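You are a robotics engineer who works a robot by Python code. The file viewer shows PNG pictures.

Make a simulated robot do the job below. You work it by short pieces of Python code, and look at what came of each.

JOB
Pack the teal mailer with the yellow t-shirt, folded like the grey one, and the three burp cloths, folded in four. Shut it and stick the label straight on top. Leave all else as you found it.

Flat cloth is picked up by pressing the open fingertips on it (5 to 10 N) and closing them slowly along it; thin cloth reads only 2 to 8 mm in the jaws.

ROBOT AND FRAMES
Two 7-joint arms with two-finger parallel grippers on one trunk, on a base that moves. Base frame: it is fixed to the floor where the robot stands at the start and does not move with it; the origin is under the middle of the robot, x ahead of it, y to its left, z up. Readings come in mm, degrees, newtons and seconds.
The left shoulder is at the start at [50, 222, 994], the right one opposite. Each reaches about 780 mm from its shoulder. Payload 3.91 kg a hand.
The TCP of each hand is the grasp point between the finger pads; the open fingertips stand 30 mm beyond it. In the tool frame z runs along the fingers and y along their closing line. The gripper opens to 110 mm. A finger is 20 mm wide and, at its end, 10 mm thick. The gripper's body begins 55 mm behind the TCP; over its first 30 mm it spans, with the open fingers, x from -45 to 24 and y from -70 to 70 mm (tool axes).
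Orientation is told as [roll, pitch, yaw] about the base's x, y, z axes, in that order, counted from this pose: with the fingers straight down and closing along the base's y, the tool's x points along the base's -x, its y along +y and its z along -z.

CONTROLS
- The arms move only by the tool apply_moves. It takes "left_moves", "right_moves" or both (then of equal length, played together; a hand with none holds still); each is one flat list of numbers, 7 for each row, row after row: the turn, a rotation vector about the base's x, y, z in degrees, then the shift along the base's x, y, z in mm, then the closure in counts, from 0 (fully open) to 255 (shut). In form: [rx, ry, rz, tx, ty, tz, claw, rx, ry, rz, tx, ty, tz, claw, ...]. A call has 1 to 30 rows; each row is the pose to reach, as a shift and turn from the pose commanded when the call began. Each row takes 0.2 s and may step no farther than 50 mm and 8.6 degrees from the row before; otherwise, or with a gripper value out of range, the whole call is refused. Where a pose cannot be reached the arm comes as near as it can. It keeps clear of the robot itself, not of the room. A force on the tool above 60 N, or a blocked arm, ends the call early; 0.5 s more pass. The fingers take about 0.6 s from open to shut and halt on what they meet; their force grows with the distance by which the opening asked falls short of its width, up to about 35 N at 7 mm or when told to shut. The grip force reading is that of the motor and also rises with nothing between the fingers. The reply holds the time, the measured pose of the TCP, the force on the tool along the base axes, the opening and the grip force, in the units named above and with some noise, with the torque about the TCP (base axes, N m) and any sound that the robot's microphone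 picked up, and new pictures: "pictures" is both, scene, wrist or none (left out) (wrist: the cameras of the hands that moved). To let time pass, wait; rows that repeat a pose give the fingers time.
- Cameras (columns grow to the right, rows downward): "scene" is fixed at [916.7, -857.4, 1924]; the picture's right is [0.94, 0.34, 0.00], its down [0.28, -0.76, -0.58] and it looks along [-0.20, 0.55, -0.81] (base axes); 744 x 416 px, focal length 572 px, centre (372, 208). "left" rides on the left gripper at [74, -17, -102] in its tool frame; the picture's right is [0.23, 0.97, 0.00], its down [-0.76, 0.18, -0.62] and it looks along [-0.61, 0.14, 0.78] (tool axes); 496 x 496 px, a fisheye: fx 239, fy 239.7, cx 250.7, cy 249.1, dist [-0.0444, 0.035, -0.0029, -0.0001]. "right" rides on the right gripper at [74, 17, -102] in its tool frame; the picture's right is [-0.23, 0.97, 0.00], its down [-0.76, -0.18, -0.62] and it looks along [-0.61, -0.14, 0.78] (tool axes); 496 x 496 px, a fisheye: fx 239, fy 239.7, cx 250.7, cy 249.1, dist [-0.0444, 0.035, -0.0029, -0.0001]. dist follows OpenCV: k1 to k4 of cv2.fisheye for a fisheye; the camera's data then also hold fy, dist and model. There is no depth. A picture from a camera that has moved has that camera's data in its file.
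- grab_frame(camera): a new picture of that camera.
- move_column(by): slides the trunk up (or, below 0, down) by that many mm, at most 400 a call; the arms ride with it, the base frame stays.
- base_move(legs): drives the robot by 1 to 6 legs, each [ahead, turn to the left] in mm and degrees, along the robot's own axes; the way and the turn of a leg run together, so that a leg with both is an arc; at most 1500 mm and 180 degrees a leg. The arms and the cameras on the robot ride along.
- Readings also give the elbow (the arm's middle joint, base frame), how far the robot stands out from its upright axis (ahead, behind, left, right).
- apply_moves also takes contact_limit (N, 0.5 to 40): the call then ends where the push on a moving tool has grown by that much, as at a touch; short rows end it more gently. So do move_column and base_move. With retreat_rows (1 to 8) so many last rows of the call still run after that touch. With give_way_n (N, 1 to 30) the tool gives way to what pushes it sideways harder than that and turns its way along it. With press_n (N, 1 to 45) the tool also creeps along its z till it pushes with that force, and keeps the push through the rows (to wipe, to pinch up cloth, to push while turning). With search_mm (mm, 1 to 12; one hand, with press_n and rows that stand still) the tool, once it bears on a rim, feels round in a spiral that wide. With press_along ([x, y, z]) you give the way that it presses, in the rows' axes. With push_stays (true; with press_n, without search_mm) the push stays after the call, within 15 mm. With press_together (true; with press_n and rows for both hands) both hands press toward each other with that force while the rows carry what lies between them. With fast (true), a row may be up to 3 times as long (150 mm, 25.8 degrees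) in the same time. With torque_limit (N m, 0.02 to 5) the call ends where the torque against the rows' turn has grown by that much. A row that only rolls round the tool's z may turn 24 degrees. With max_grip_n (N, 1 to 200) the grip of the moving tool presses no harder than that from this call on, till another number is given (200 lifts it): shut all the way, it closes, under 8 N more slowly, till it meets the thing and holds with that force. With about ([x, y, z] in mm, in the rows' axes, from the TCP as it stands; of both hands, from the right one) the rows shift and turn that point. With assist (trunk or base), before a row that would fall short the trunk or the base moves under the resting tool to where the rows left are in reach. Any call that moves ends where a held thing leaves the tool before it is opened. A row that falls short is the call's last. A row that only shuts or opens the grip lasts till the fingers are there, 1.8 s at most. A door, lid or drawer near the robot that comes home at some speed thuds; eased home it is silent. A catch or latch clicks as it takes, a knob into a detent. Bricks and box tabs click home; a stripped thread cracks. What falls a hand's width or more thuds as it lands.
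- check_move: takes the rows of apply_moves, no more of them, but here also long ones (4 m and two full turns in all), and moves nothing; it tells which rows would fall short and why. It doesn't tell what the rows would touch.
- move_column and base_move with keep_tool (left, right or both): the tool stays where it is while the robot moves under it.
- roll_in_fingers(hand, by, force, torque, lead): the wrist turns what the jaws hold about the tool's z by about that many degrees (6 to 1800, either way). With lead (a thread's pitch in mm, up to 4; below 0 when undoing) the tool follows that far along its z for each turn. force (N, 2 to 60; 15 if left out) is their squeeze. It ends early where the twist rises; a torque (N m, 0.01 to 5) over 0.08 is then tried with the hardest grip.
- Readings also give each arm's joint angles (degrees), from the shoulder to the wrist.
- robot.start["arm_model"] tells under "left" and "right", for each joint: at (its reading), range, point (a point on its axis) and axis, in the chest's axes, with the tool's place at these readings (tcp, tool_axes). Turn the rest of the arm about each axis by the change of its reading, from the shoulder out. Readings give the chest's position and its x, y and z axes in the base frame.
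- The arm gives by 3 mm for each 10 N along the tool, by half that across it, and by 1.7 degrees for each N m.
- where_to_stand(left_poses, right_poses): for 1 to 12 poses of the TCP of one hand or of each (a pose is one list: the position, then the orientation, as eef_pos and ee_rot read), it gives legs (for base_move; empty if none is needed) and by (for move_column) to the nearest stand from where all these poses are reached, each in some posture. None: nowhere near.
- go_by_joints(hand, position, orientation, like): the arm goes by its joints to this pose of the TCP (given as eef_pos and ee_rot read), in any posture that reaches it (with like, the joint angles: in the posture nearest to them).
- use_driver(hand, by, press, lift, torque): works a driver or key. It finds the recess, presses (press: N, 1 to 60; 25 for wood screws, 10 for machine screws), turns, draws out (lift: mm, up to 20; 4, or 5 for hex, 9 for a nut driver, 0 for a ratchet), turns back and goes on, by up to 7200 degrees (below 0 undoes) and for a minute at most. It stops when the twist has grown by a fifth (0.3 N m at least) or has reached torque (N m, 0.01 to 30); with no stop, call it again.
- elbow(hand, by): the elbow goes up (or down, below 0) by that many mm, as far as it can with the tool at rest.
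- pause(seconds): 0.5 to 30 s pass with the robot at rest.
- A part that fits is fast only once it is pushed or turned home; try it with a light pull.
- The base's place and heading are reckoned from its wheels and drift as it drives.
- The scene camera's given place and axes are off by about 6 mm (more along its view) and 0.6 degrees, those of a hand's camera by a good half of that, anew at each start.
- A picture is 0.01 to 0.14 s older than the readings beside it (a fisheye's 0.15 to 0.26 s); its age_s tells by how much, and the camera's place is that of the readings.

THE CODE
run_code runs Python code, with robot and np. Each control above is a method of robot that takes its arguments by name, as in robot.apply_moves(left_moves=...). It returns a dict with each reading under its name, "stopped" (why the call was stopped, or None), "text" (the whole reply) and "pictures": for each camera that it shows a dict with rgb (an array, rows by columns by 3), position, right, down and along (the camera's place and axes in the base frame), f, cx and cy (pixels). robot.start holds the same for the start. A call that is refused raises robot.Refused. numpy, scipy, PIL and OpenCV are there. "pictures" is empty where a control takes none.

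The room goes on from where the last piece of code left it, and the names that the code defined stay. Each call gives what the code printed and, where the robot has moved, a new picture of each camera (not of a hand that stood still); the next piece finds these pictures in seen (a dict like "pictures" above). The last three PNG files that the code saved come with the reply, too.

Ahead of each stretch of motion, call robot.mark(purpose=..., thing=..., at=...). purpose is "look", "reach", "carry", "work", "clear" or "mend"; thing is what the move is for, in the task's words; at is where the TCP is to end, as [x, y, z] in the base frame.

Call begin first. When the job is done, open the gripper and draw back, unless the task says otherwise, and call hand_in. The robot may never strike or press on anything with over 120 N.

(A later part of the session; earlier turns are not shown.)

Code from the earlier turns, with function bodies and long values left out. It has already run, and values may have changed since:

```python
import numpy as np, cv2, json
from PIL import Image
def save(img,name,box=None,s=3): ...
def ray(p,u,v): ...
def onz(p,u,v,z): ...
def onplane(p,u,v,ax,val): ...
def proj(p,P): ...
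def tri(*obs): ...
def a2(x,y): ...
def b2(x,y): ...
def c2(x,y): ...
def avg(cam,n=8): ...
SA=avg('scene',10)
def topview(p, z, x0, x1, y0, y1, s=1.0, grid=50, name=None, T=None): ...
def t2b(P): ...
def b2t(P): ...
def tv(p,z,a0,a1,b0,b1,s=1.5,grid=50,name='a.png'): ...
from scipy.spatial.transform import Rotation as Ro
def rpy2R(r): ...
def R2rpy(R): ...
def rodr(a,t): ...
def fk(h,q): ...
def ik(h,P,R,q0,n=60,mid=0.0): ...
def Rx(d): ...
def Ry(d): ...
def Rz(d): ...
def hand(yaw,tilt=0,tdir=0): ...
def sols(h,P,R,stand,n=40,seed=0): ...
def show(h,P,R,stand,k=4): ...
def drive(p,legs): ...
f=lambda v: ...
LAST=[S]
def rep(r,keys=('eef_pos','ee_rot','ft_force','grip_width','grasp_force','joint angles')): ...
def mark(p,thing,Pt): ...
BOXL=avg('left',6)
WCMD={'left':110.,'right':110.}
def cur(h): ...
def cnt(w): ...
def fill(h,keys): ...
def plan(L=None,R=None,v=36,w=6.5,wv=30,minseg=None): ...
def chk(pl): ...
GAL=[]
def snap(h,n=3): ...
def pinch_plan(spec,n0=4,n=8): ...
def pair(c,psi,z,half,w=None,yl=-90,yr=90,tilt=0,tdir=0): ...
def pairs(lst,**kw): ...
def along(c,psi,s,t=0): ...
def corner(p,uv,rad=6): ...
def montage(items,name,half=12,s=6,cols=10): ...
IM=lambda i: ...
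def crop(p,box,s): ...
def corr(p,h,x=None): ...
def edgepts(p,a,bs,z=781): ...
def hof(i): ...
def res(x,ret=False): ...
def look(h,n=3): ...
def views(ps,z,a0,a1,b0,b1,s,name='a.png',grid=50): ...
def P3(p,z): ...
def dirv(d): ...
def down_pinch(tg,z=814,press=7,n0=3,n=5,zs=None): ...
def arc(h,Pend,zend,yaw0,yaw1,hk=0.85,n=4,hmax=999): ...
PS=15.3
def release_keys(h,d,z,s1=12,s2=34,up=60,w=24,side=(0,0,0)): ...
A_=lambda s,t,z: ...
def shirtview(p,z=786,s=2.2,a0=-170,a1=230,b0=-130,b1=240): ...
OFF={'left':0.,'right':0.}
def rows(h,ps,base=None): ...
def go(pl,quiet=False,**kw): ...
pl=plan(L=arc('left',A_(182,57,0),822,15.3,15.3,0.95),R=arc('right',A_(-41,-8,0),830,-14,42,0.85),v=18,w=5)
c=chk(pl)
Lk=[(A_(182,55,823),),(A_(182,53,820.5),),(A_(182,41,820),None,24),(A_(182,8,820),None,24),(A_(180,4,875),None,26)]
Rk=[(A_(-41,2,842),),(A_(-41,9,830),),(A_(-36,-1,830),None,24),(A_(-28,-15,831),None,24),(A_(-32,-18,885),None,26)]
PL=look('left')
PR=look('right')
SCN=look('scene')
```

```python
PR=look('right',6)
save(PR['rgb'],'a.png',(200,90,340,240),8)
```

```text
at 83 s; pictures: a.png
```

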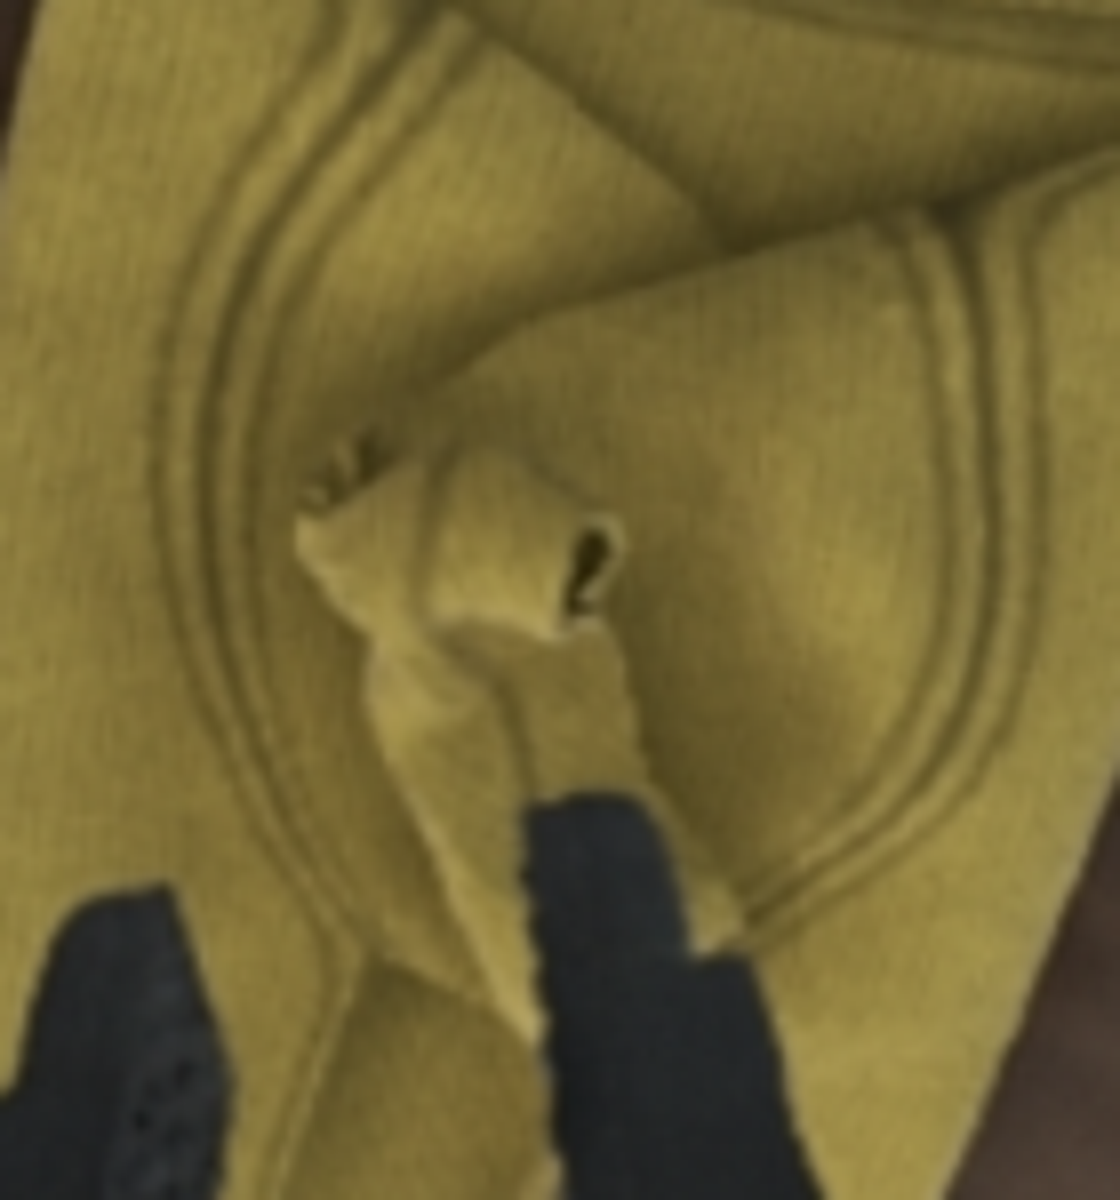

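```python
pl=plan(R=[(A_(-48,24,850),hand(44),0),(A_(-46,21,829),),(A_(-24,-26,829),),(A_(-24,-28,870),)],v=16,minseg=[1,2,4,1])
mark('mend','yellow t-shirt',A_(-24,-26,829)); r=go(pl,quiet=True)
def sh_pair(s,z,w,half=54,lat0=-5,out=5,fw=0):
    ks=[]
    for sg,yw in((1,-90),(-1,90)):
        Rr=Ro.from_rotvec(dirv(PS-90)*np.radians(fw)).as_matrix()@hand(PS+yw,out,PS-sg*90)
        ks.append((A_(s,lat0+sg*half,z-30)-30*Rr[:,2],Rr,w))
    return ks
l,r_=sh_pair(-113,858,28)
pl=plan(L=[(A_(60,110,885),hand(-35),28),l],R=[(A_(-70,-60,880),hand(75),28),r_],w=7.5)
c=chk(pl)
```

```text
check 14 rows: every row is in reach
at 86 s; pictures: scene, right
```

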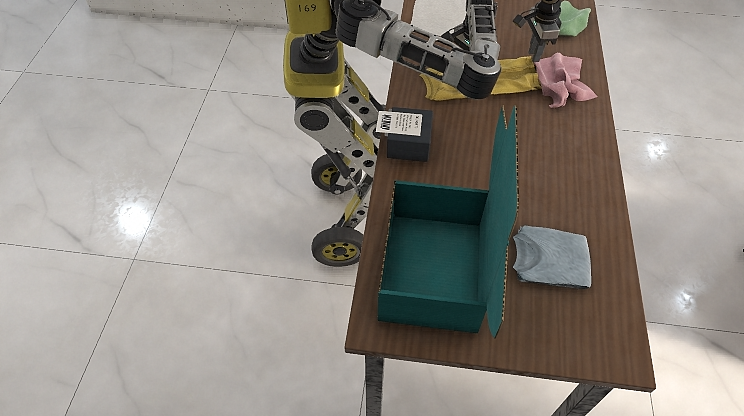

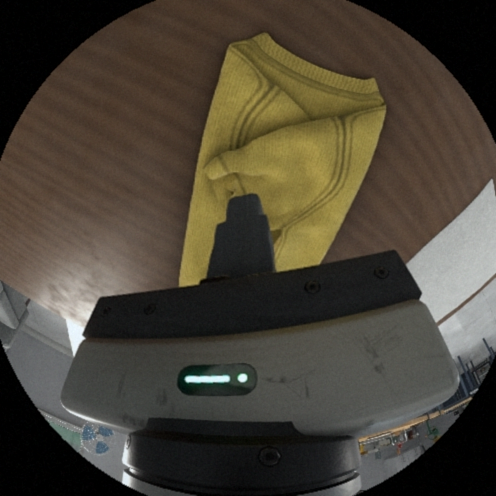

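```python
l,r_=sh_pair(-113,858,28,half=52)
pl=plan(L=[(A_(60,110,885),hand(-35),28),l],R=[(A_(-70,-60,880),hand(75),28),r_],w=7.5)
c=chk(pl)
if c.get('every row is in reach') is not None:
    mark('reach','yellow t-shirt',A_(-113,-57,812)); r=go(pl);PL=look('left');PR=look('right')
    Image.fromarray(np.hstack([shirtview(p,785,3.4,-170,80,-110,120) for p in(PL,PR)])).save('a.png')
```

```text
check 14 rows: every row is in reach
t 89.5 stopped None base [368.8, 354.1, 23.2] chest [370.7, 354.4, 1124.5]
   left T [706.3 303.2 857.4] F [-1.5  2.7  0.7] w 27.7 g 0.0 q [ 79.  16. -97. 122.  74. -83.  22.] el [ 716.  607. 1064.]
   right T [735.1 198.4 857.4] F [-1.6 -0.7  2.2] w 28.3 g 0.0 q [ 78.  47. -97. 136.  73. -80.  -4.] el [ 776. -104. 1076.]
   > left joints allow a turn about the tool's z of: [200.0, -160.0] | right joints allow a turn about the tool's z of: [180.0, -170.0]
at 89 s; pictures: scene, right, left, a.png
```

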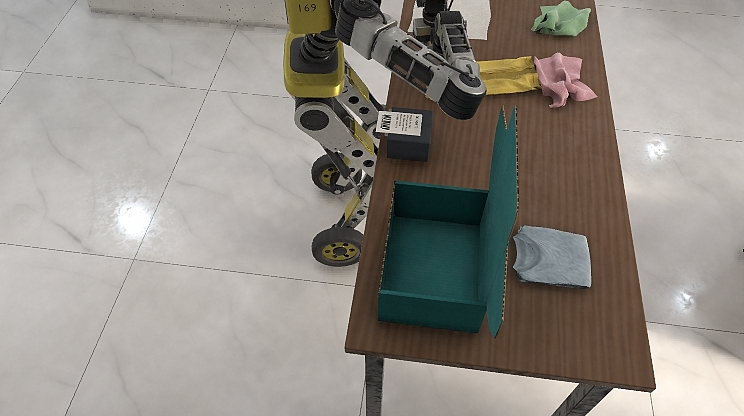

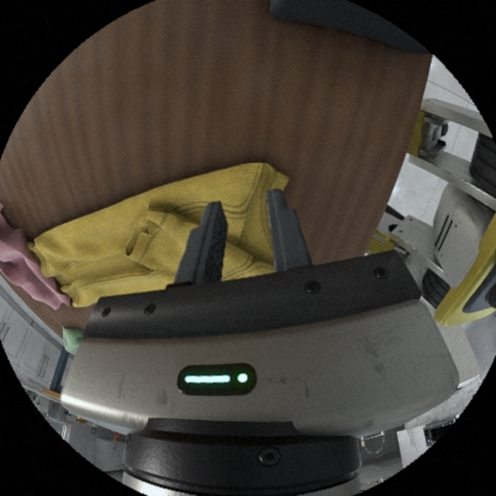

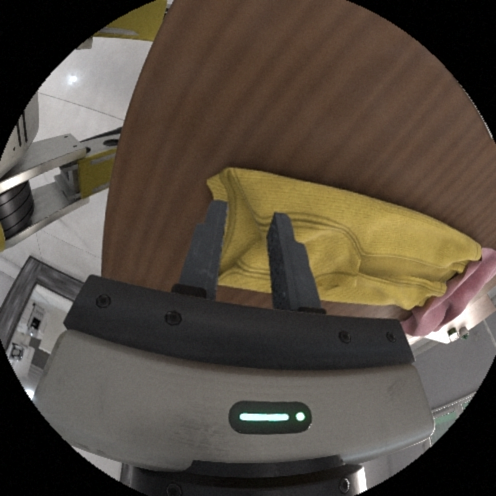

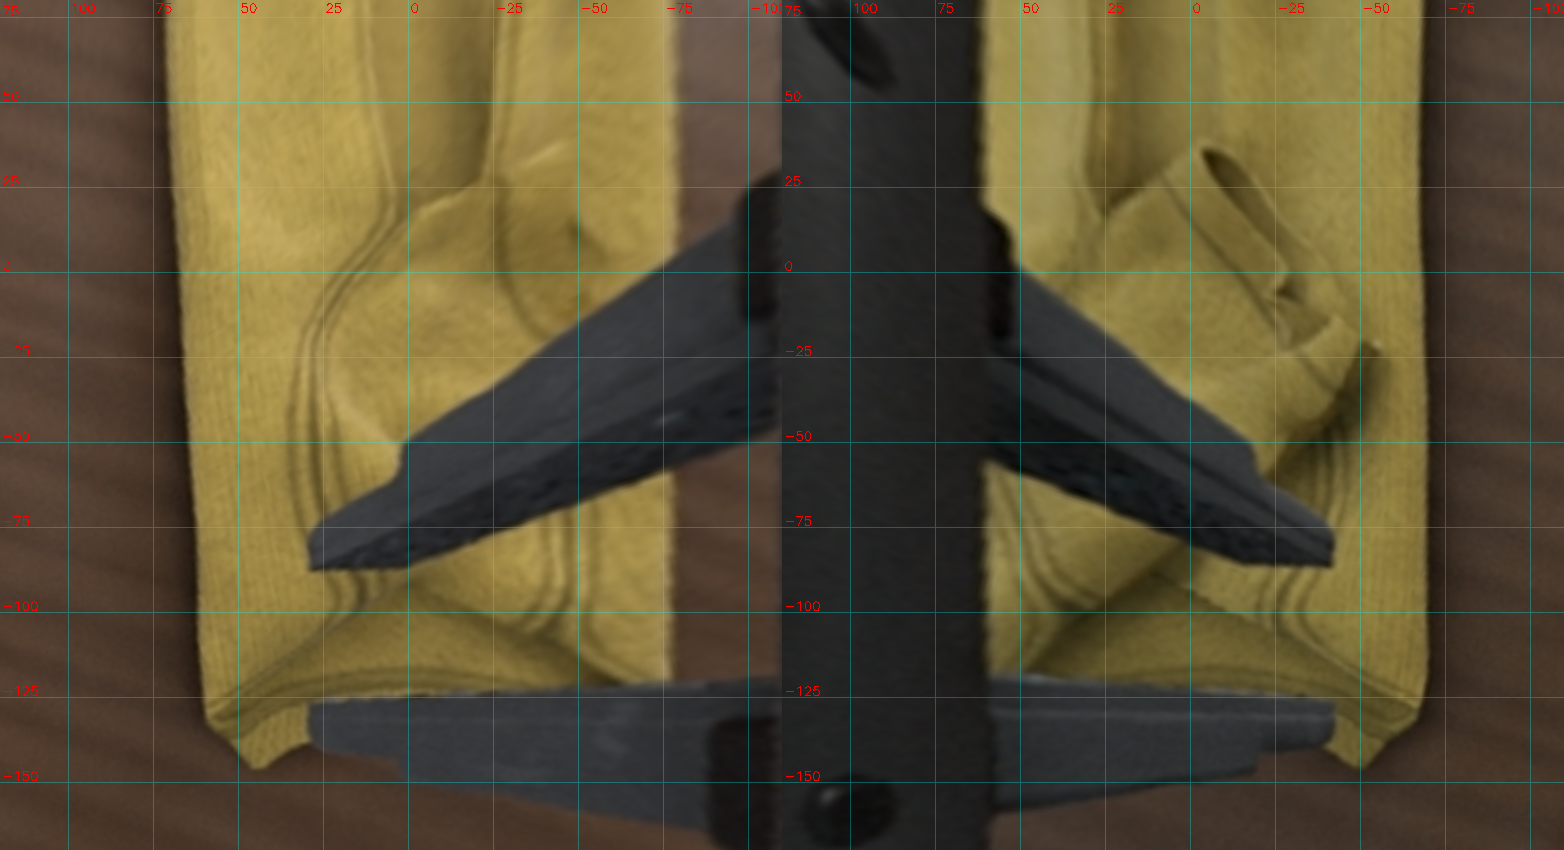

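```python
l,r_=sh_pair(-117,815,30,half=52,lat0=-3.5,out=3,fw=2.5)
mark('reach','yellow t-shirt',r_[0])
r=down_pinch({'left':(l[0],l[1],30,dirv(PS)),'right':(r_[0],r_[1],30,dirv(PS))},z=816,press=8,n0=4)
PL=look('left');PR=look('right')
Image.fromarray(np.hstack([crop(PL,(180,140,320,280),5),crop(PR,(180,130,320,270),5)])).save('a.png')
```

```text
down {'left': ([700.4, 302.7, 816.6], 0.1), 'right': ([728.6, 199.5, 816.4], 2.8)}
t 93.4 stopped None base [368.8, 354.1, 23.2] chest [369.9, 354.2, 1123.6]
   left T [712.7 305.  813.8] F [-2.3  0.2  8.1] w 5.9 g 7.4 q [  75.   14. -102.  118.   66.  -81.   22.] el [ 715.  598. 1045.]
   right T [740.6 203.1 813.9] F [-5.7 -2.   7.6] w 5.6 g 4.6 q [  74.   43. -103.  132.   63.  -78.   -2.] el [ 780.  -89. 1057.]
   > left joints allow a turn about the tool's z of: [200.0, -170.0] | right joints allow a turn about the tool's z of: [200.0, -190.0]
at 93 s; pictures: scene, right, left, a.png
```

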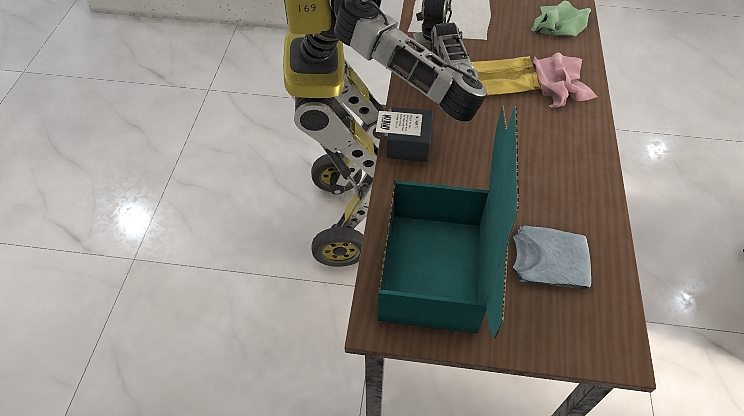

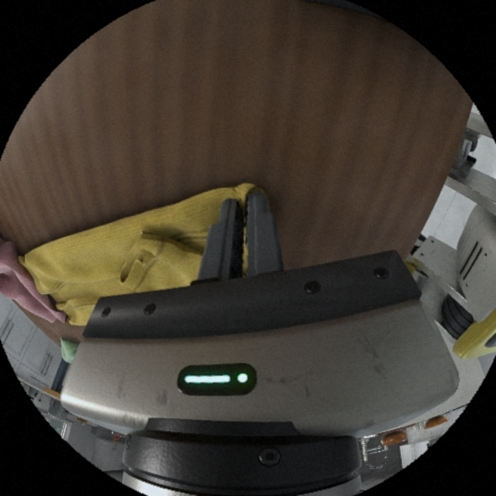

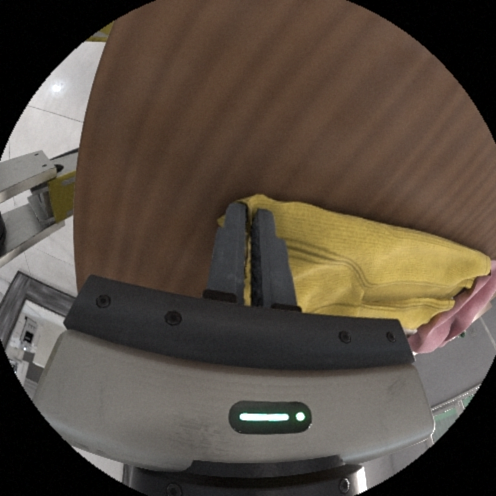

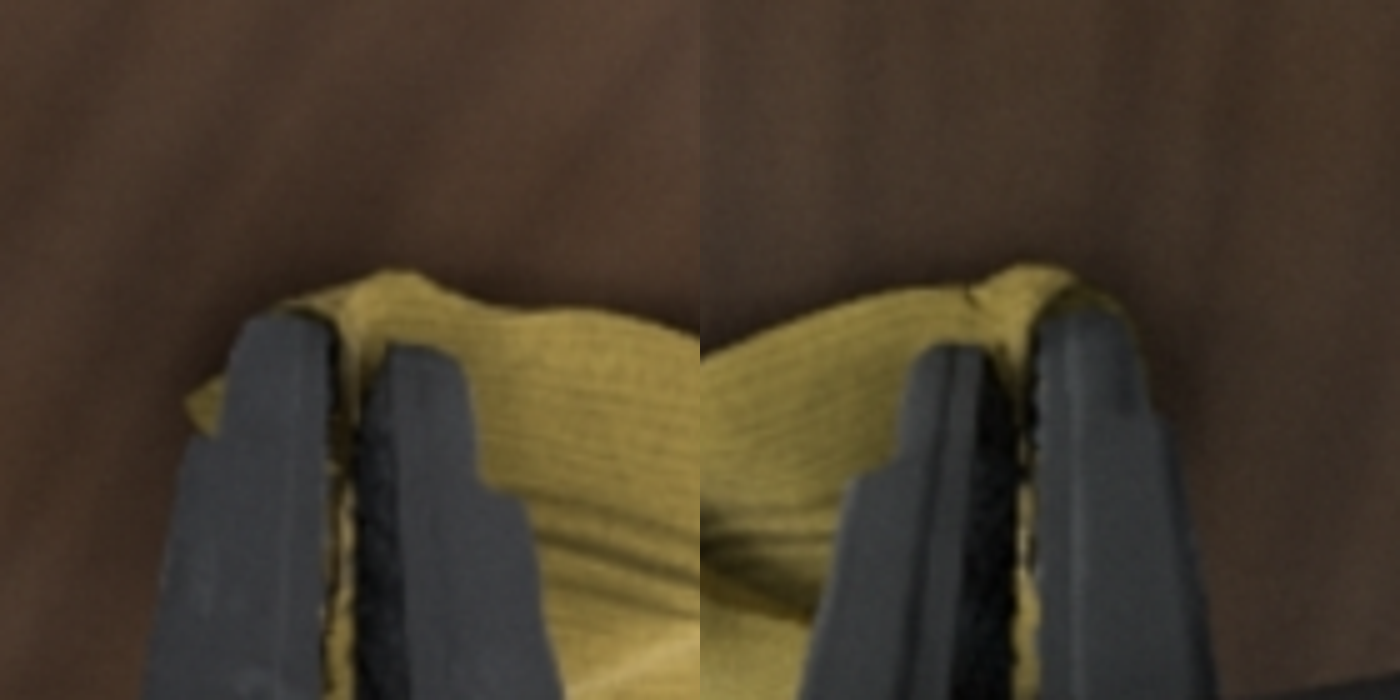

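```python
ks=[sh_pair(s,z,0,half=52,lat0=l0,out=3,fw=fw) for s,z,l0,fw in[(-118,822,-3.5,-2),(-153,828,-3.5,-10),(-146,862,-3.5,-9),(-100,886,-3,-2),(10,886,-1,0),(88,864,0,0),(120,838,0,0)]]
pl=plan(L=[k[0] for k in ks],R=[k[1] for k in ks],v=18,w=4)
c=chk(pl)
if c.get('every row is in reach') is not None:
    mark('work','yellow t-shirt',ks[-1][1][0]); r=go(pl);PL=look('left');PR=look('right');SCN=look('scene')
    Image.fromarray(np.hstack([shirtview(p,790,2.4,-80,230,-110,120) for p in(PL,PR,SCN)])).save('a.png')
    Image.fromarray(np.hstack([crop(PL,(110,110,380,320),3),crop(PR,(120,100,390,310),3)])).save('b.png')
```

```text
check 22 rows: every row is in reach
t 98.2 stopped None base [368.8, 354.1, 23.2] chest [370.7, 354.4, 1124.1]
   left T [930.3 369.7 839.3] F [-1.4  1.1  0.1] w 5.0 g 4.5 q [ 79.  11. -91.  69.  83. -80. -26.] el [ 725.  582. 1067.]
   right T [959.  264.9 839.4] F [-2.5 -2.1  1. ] w 2.2 g 35.1 q [ 80.  23. -93.  76.  85. -79. -42.] el [ 820.   11. 1076.]
   > left joints allow a turn about the tool's z of: [140.0, -200.0] | right joints allow a turn about the tool's z of: [210.0, -130.0]
at 98 s; pictures: scene, right, left, a.png, b.png
```

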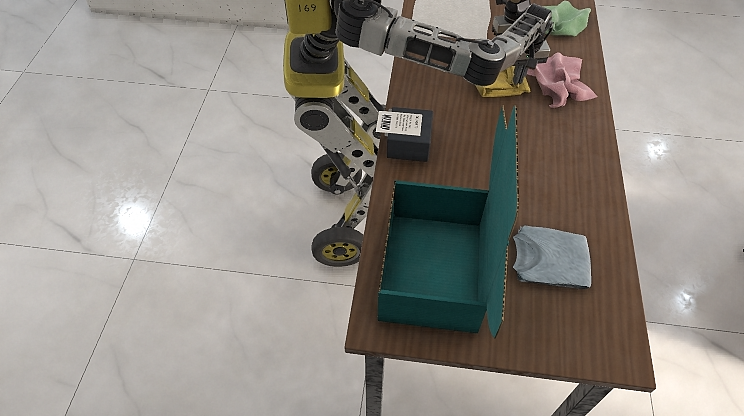

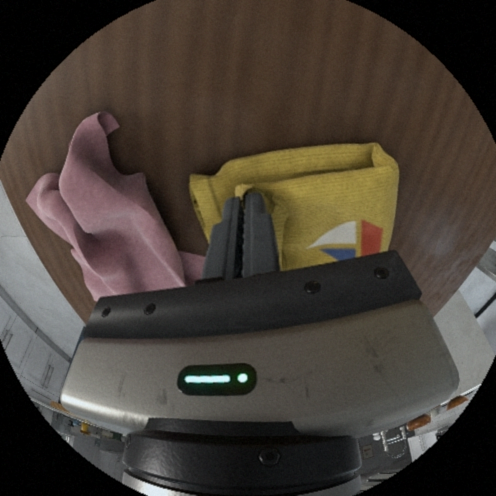

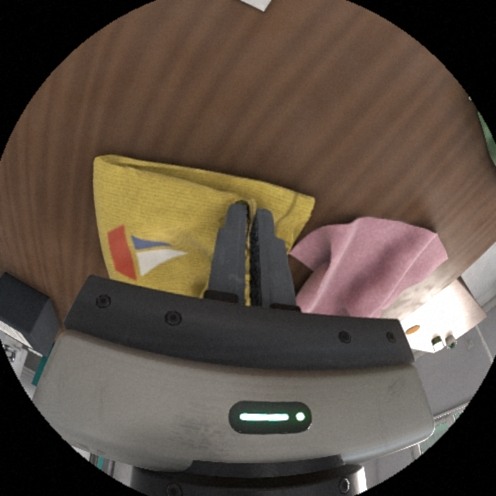

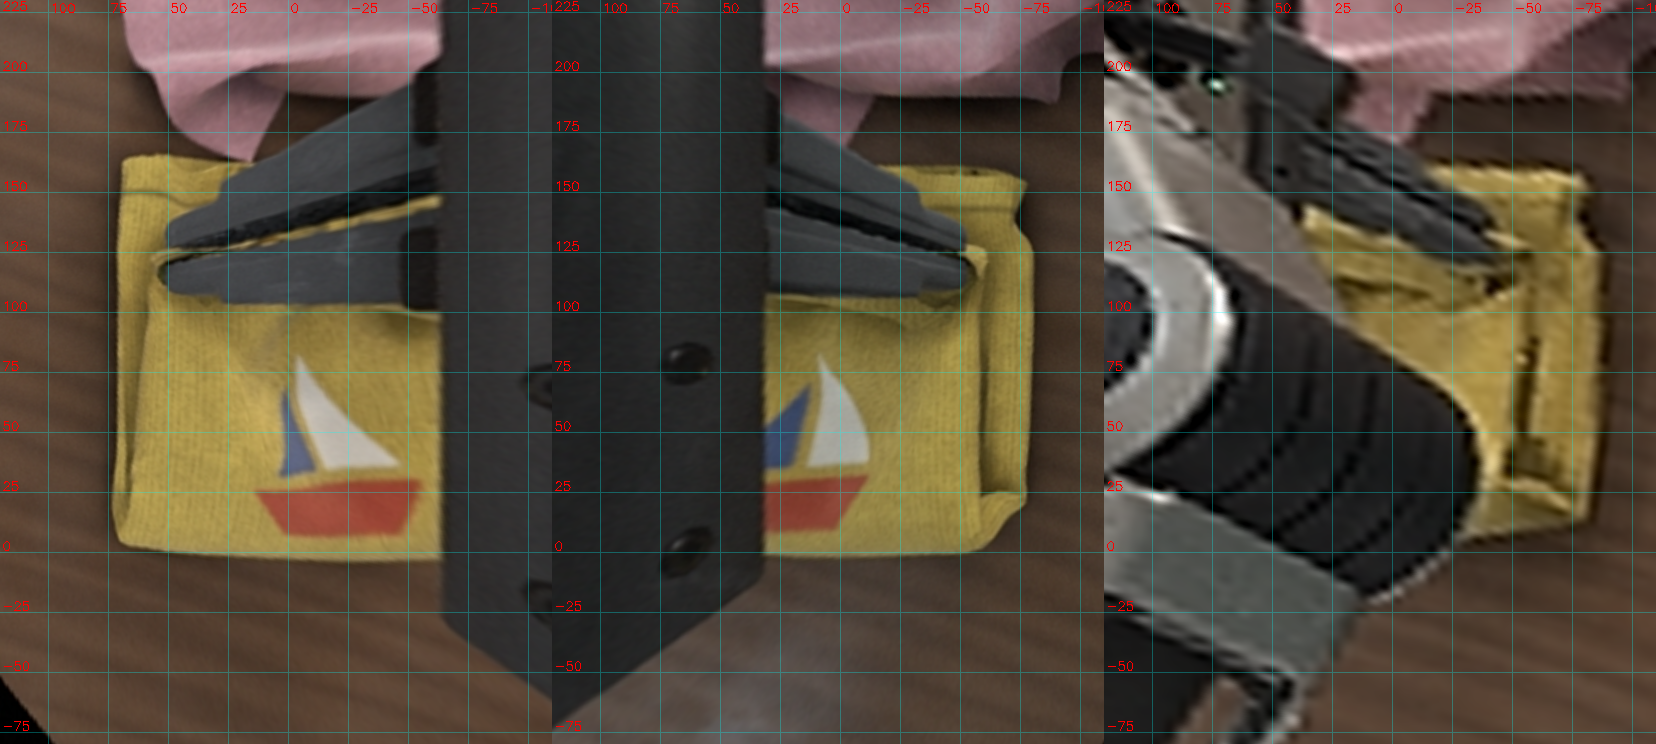

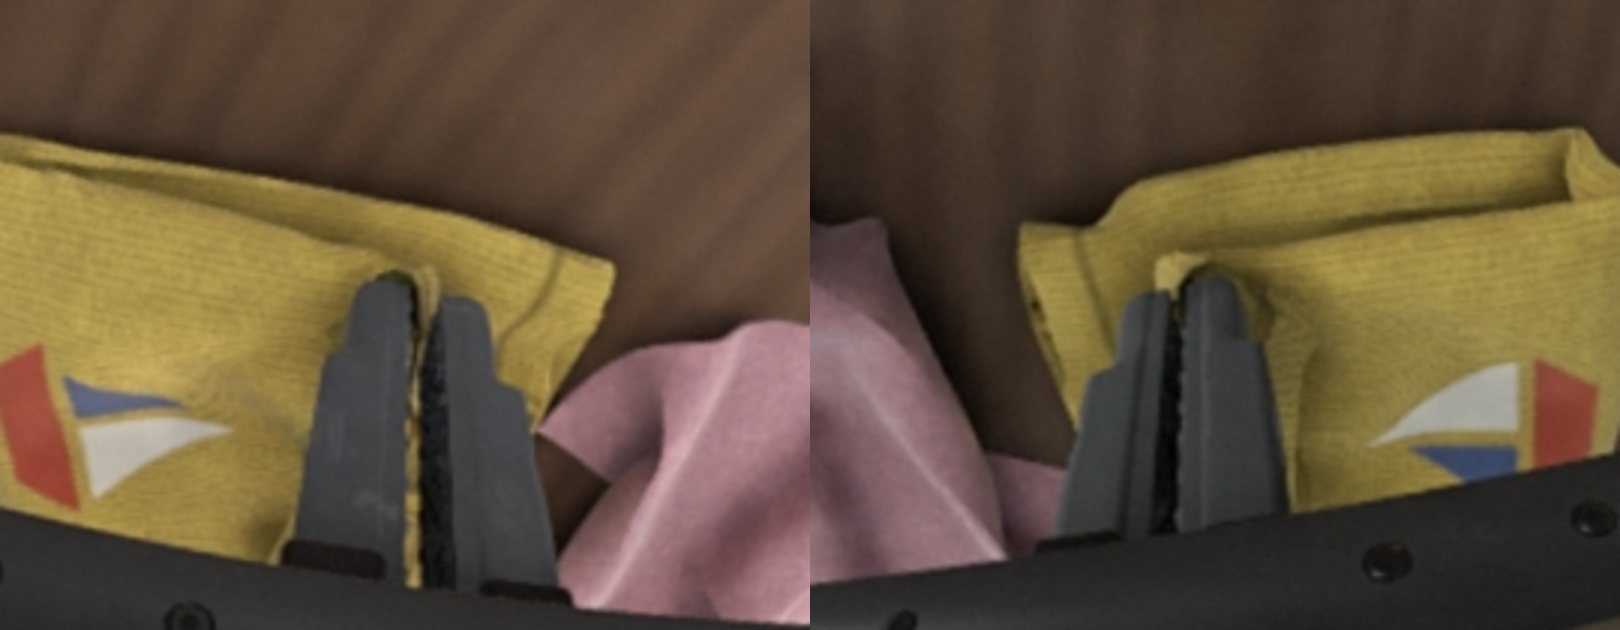

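```python
ks=[sh_pair(s,z,w,half=hf,lat0=-4,out=3) for s,z,w,hf in[(126,831,0,52),(135,829,18,52),(176,829,18,53),(180,850,18,54),(165,895,24,62)]]
pl=plan(L=[k[0] for k in ks],R=[k[1] for k in ks],v=14,wv=8,minseg=[1.5,2,3,1,1])
c=chk(pl)
if c.get('every row is in reach') is not None:
    mark('clear','yellow t-shirt',ks[-1][1][0]); r=go(pl);PL=look('left');PR=look('right');SCN=look('scene')
    Image.fromarray(np.hstack([shirtview(p,792,2.4,-80,230,-110,120) for p in(PL,PR,SCN)])).save('a.png')
    Image.fromarray(np.hstack([crop(PL,(80,100,350,310),3),crop(PR,(160,90,430,300),3)])).save('b.png')
```

```text
check 13 rows: every row is in reach
t 101.4 stopped None base [368.8, 354.1, 23.2] chest [370.7, 354.5, 1124.0]
   left T [972.3 387.4 895. ] F [-0.7  1.3  0. ] w 24.1 g 0.0 q [ 85.   7. -89.  57.  87. -85. -35.] el [ 735.  564. 1098.]
   right T [1004.4  264.6  895.4] F [-1.8 -2.1  0.8] w 24.6 g 0.0 q [ 86.  20. -90.  64.  90. -85. -51.] el [ 825.   31. 1103.]
   > left joints allow a turn about the tool's z of: [130.0, -210.0] | right joints allow a turn about the tool's z of: [220.0, -120.0]
at 101 s; pictures: scene, right, left, a.png, b.png
```

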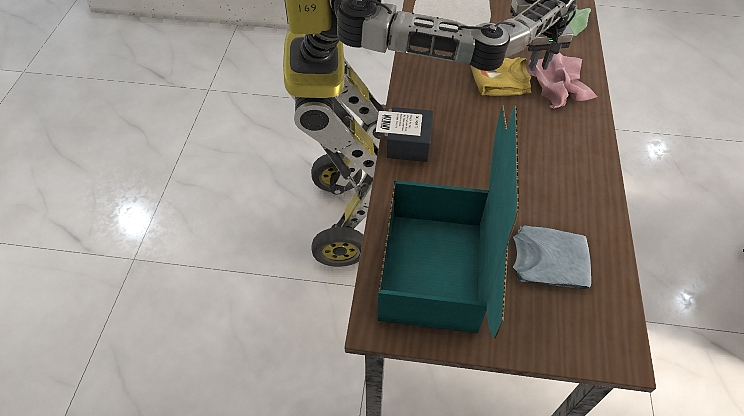

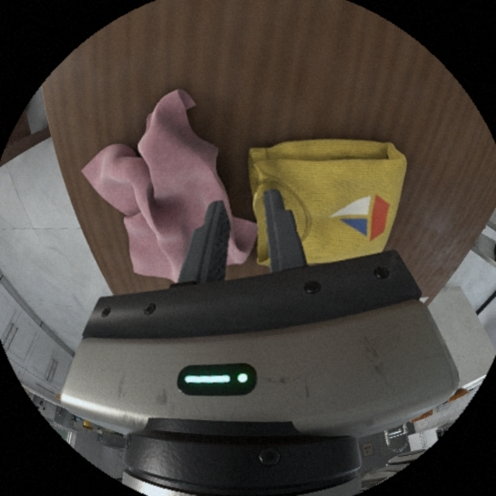

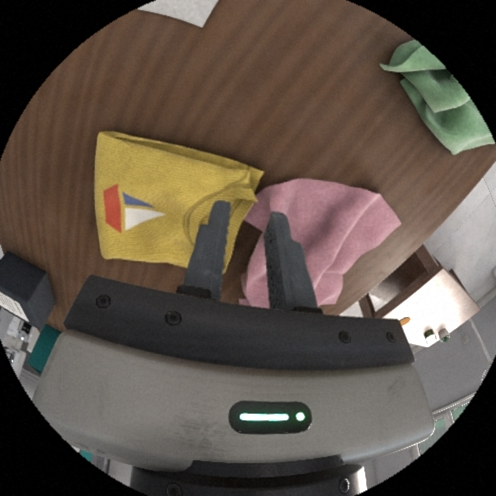

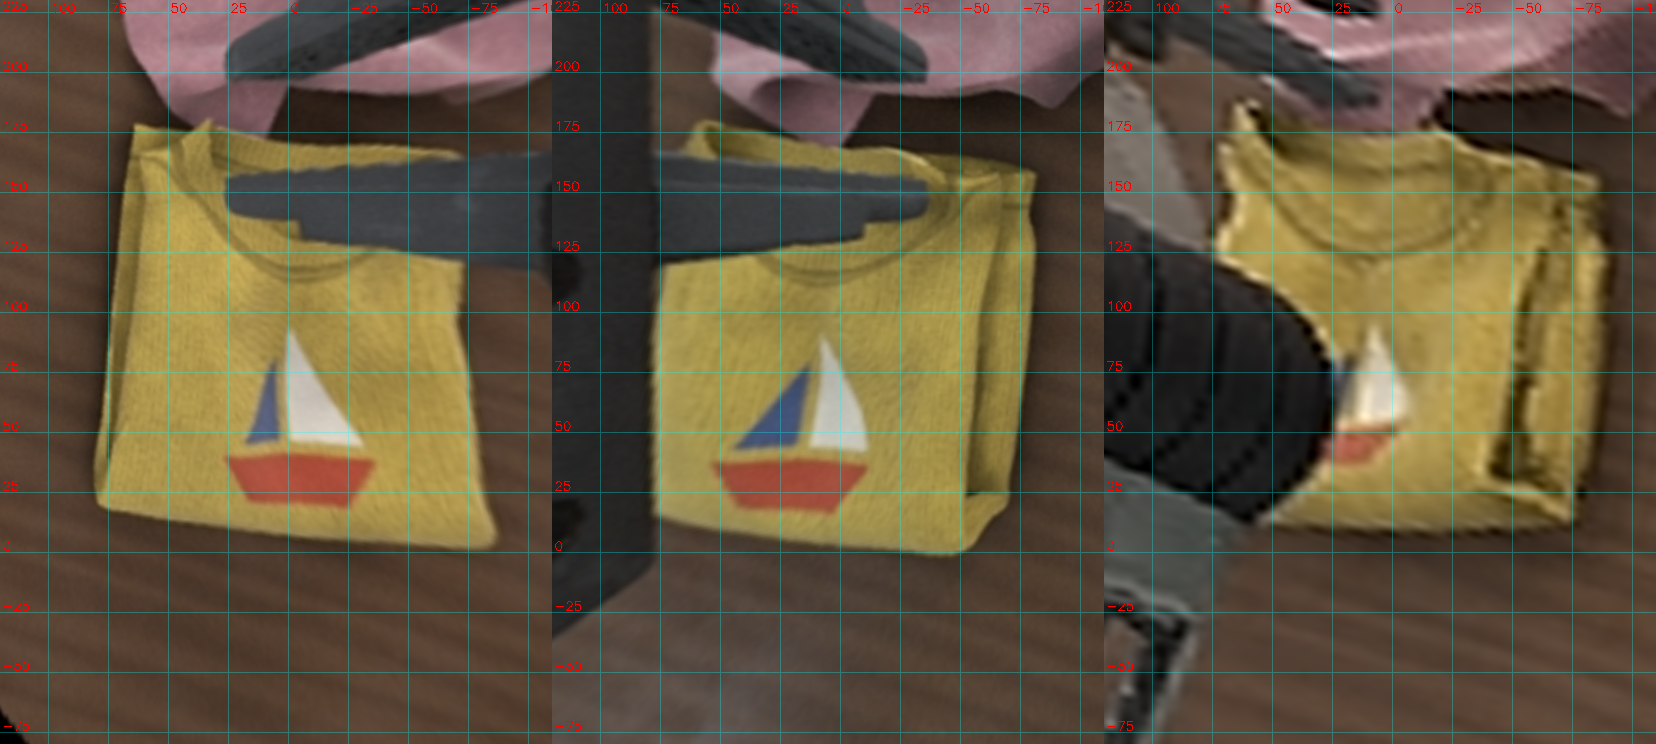

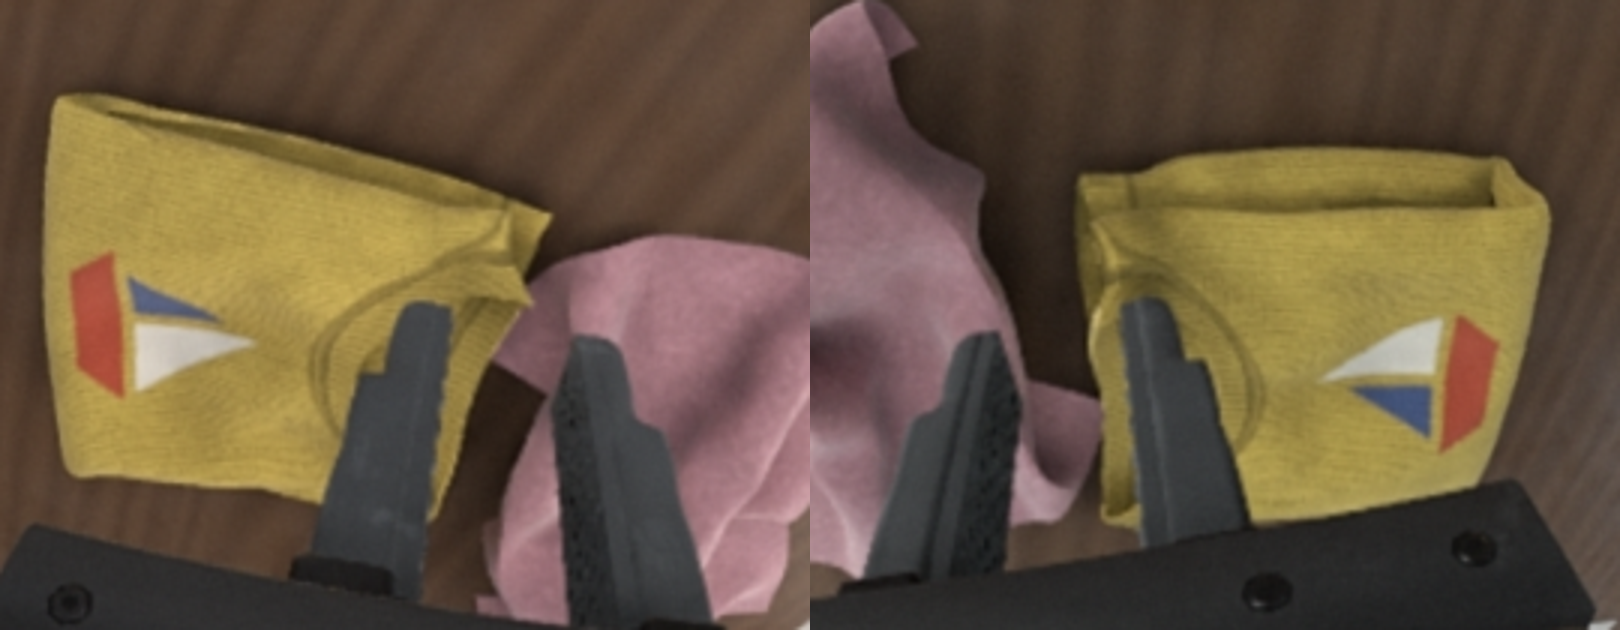

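```python
SAc=corr(SA,'scene')
def onT(p,uv,ax,val):
    o,d=ray(p,*uv);o=b2t(o);d=b2t(d);return (o+d*(val-o[ax])/d[ax]).round(1)
print('bottom',[onT(SAc,b2(*q),2,781) for q in [(152,922),(550,970)]],[onT(SAc,b2(*q),2,784) for q in [(218,505),(558,540)]])
for zz in(900,905,910):print('top',zz,[onT(SAc,b2(*q),2,zz) for q in [(157,812),(586,864),(220,364),(597,403)]])
def s5(x,y): return (440+x/5-.5,95+y/5-.5)
for n,q,bs in[('notch',(335,172),(-222,)),('flapL top',(313,50),(-140,-120,-100)),('ear',(378,52),(-260,-240,-222)),('tuck R',(386,570),(-480,-460)),('R notch',(335,750),(-506,)),('flapR top',(315,1130),(-590,-610)),('flapR low',(274,1217),(-590,-610))]:
    print(n,[onT(SAc,s5(*q),1,b) for b in bs])
save(corr(BOXL,'left')['rgb'],'a.png',(380,250,496,440),6)
save(GAL[7]['rgb'],'b.png',None,2)
```

```text
bottom [array([ 649. , -507.5,  781. ]), array([ 862.4, -508.2,  781. ])] [array([ 656.3, -231. ,  784. ]), array([ 862. , -230.7,  784. ])]
top 900 [array([ 649.7, -503.6,  900. ]), array([ 862. , -505.3,  900. ]), array([ 651.8, -214.9,  900. ]), array([ 865.9, -215.8,  900. ])]
top 905 [array([ 649.9, -506.2,  905. ]), array([ 861.2, -507.9,  905. ]), array([ 652. , -218.9,  905. ]), array([ 865. , -219.9,  905. ])]
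top 910 [array([ 650.2, -508.8,  910. ]), array([ 860.4, -510.5,  910. ]), array([ 652.2, -222.9,  910. ]), array([ 864.2, -223.9,  910. ])]
notch [array([ 866.3, -222. , 1104.1])]
flapL top [array([ 860.9, -140. , 1091.1]), array([ 864.5, -120. , 1072.6]), array([ 868.1, -100. , 1054.1])]
ear [array([ 861.9, -260. , 1203.7]), array([ 866.1, -240. , 1185.3]), array([ 869.9, -222. , 1168.7])]
tuck R [array([ 862.6, -480. , 1189.3]), array([ 868.5, -460. , 1163.1])]
R notch [array([ 859. , -506. , 1123.3])]
flapR top [array([ 871.9, -590. , 1014.8]), array([ 864.2, -610. , 1055.3])]
flapR low [array([ 870.9, -590. ,  941. ]), array([ 863.2, -610. ,  984.8])]
at 101 s; pictures: a.png, b.png
```

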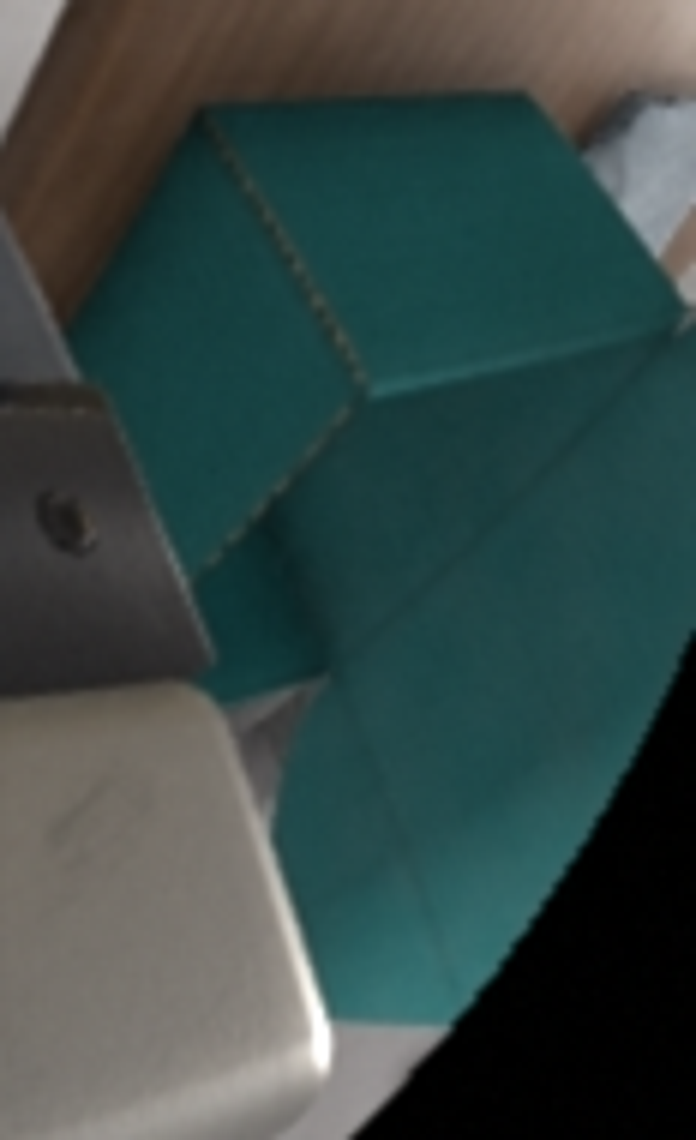

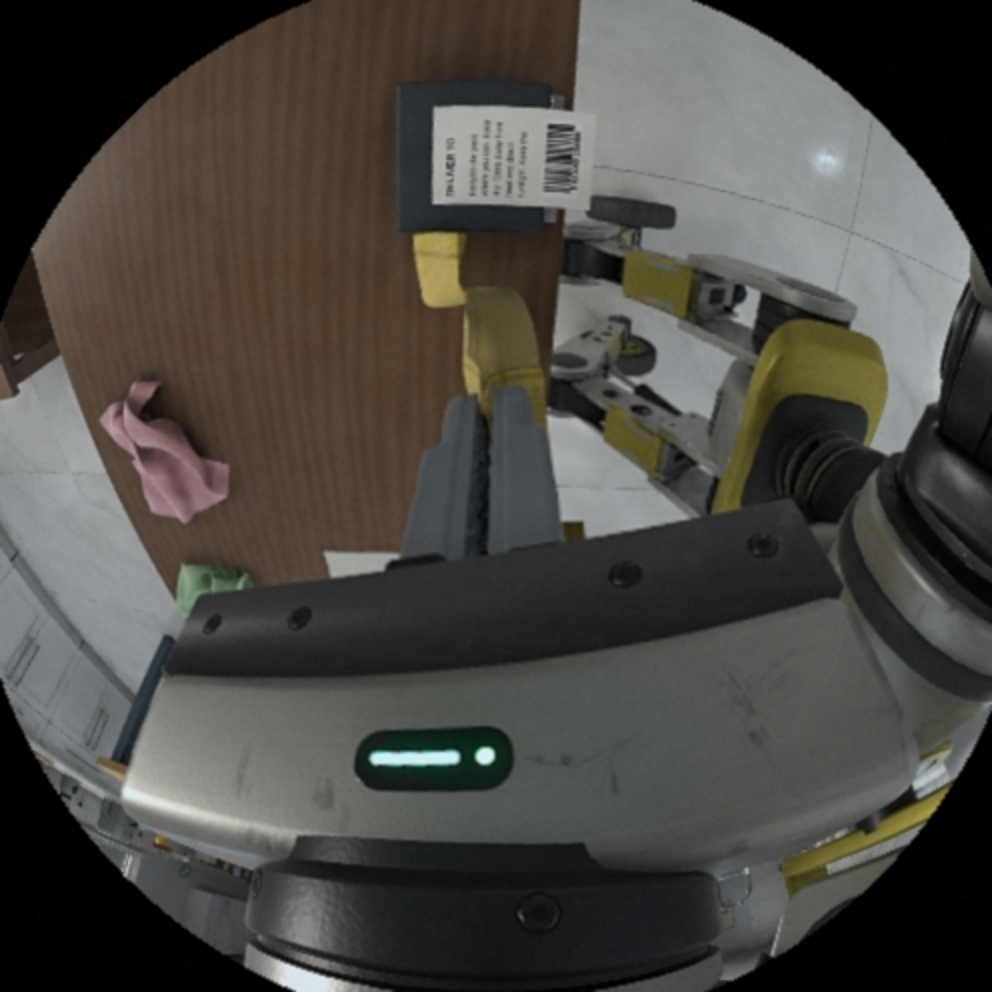

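```python
AP=np.array([836,290,0.]);HD=9.3
pl=plan(L=[([930,520,915],hand(-82),28),([850,690,905],hand(-90),28)],R=[([930,280,900],hand(102),45),(P3(AP+dirv(HD)*19,872),hand(90+HD),46)],v=34)
c=chk(pl)
if c.get('every row is in reach') is not None:
    mark('reach','yellow t-shirt',P3(AP+dirv(HD)*19,820)); r=go(pl);PL=look('left');PR=look('right');SCN=look('scene')
    views([PR],793,780,1030,200,420,3.5,'a.png',25);views([PL],782,580,1230,400,900,1.6,'b.png')
```

```text
check 11 rows: every row is in reach
t 104.1 stopped None base [368.8, 354.1, 23.2] chest [370.7, 354.5, 1124.1]
   left T [849.8 689.8 904.8] F [-0.5  2.3  0.3] w 26.9 g 0.0 q [ 85.  58. -88.  88.  87. -88. -71.] el [ 572.  764. 1109.]
   right T [855.2 293.3 872.2] F [-1.5 -2.4  1.8] w 46.8 g 0.1 q [ 84.  24. -94. 100.  83. -84. -12.] el [ 821.    7. 1092.]
   > left joints allow a turn about the tool's z of: [100.0, -240.0] | right joints allow a turn about the tool's z of: [190.0, -160.0]
at 104 s; pictures: scene, right, left, a.png, b.png
```

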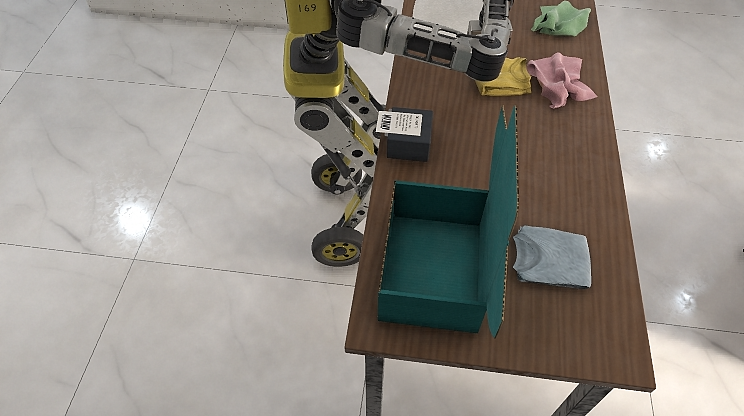

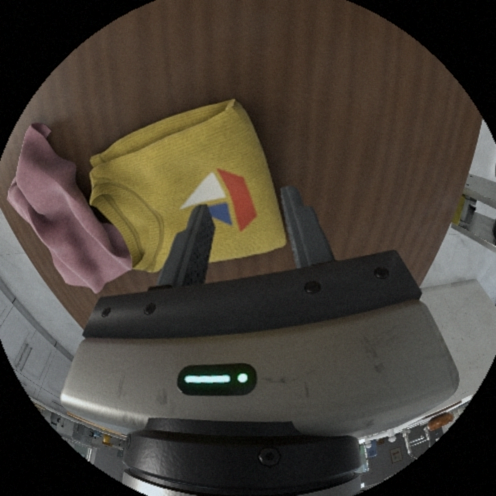

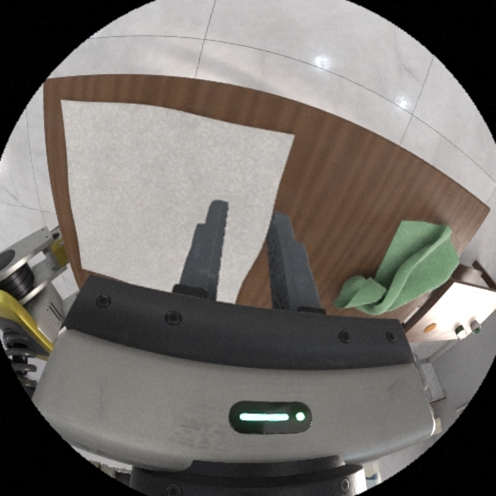

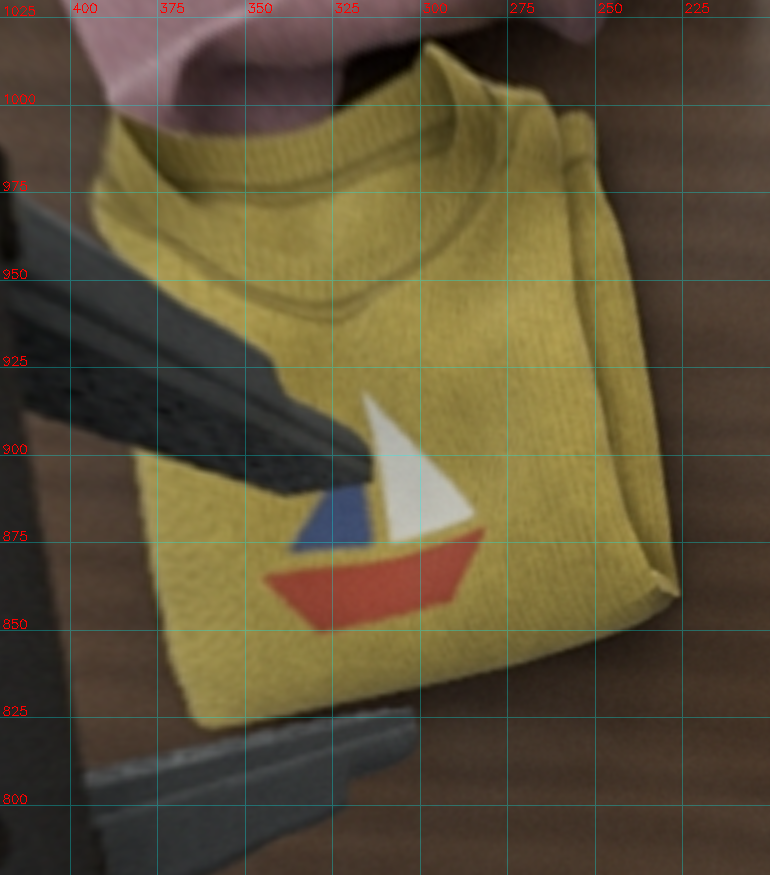

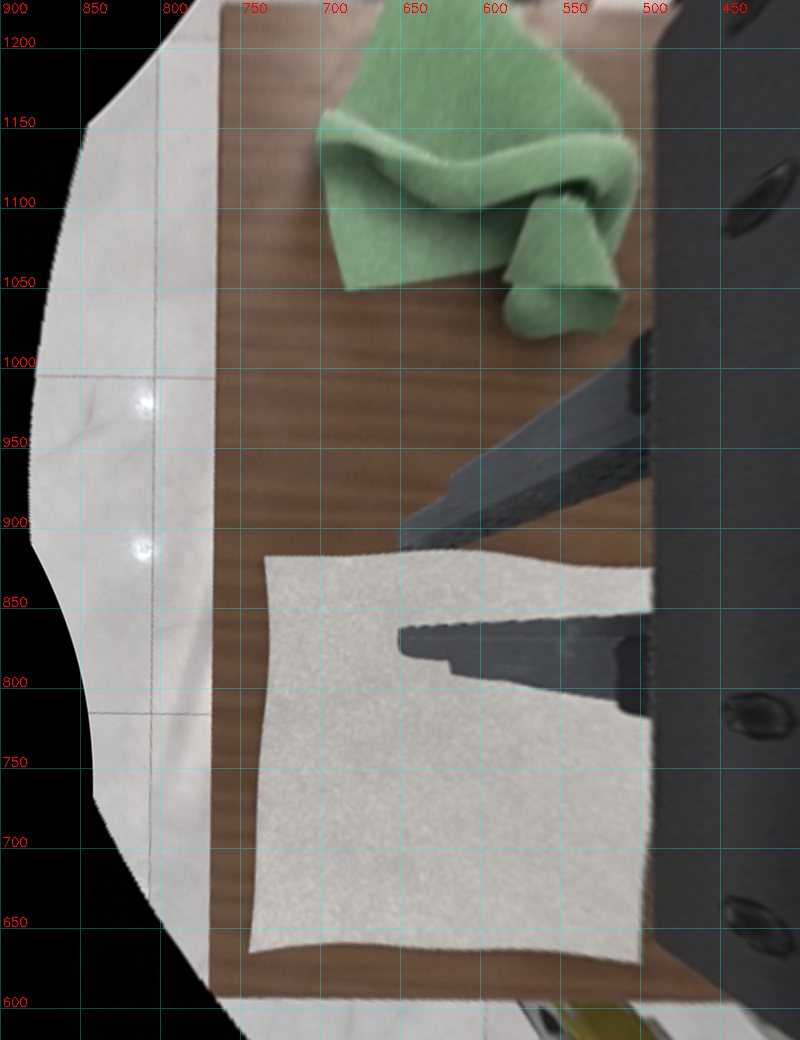

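```python
HD=12.5
mark('reach','yellow t-shirt',[872,303,818])
r=down_pinch({'right':((854.5,299),hand(90+HD),46,dirv(HD)*0.7)},z=820,press=7,n0=4,n=7)
PR=look('right');SCN=look('scene')
save(PR['rgb'],'a.png',(100,100,380,310),4)
```

```text
down {'right': ([854.4, 298.3, 819.9], 1.9)}
t 108.1 stopped None base [368.8, 354.1, 23.2] chest [370.3, 354.4, 1124.1]
   left T [849.2 689.6 904.9] F [-0.9  2.4 -0.1] w 26.9 g 0.0 q [ 85.  58. -88.  88.  87. -88. -71.] el [ 572.  764. 1109.]
   right T [868.2 301.9 817.9] F [-3.9 -1.3  6.5] w 6.7 g 10.8 q [ 78.  21. -97.  93.  78. -80. -19.] el [ 819.   22. 1063.]
   > right joints allow a turn about the tool's z of: [210.0, -150.0]
at 108 s; pictures: scene, right, a.png
```

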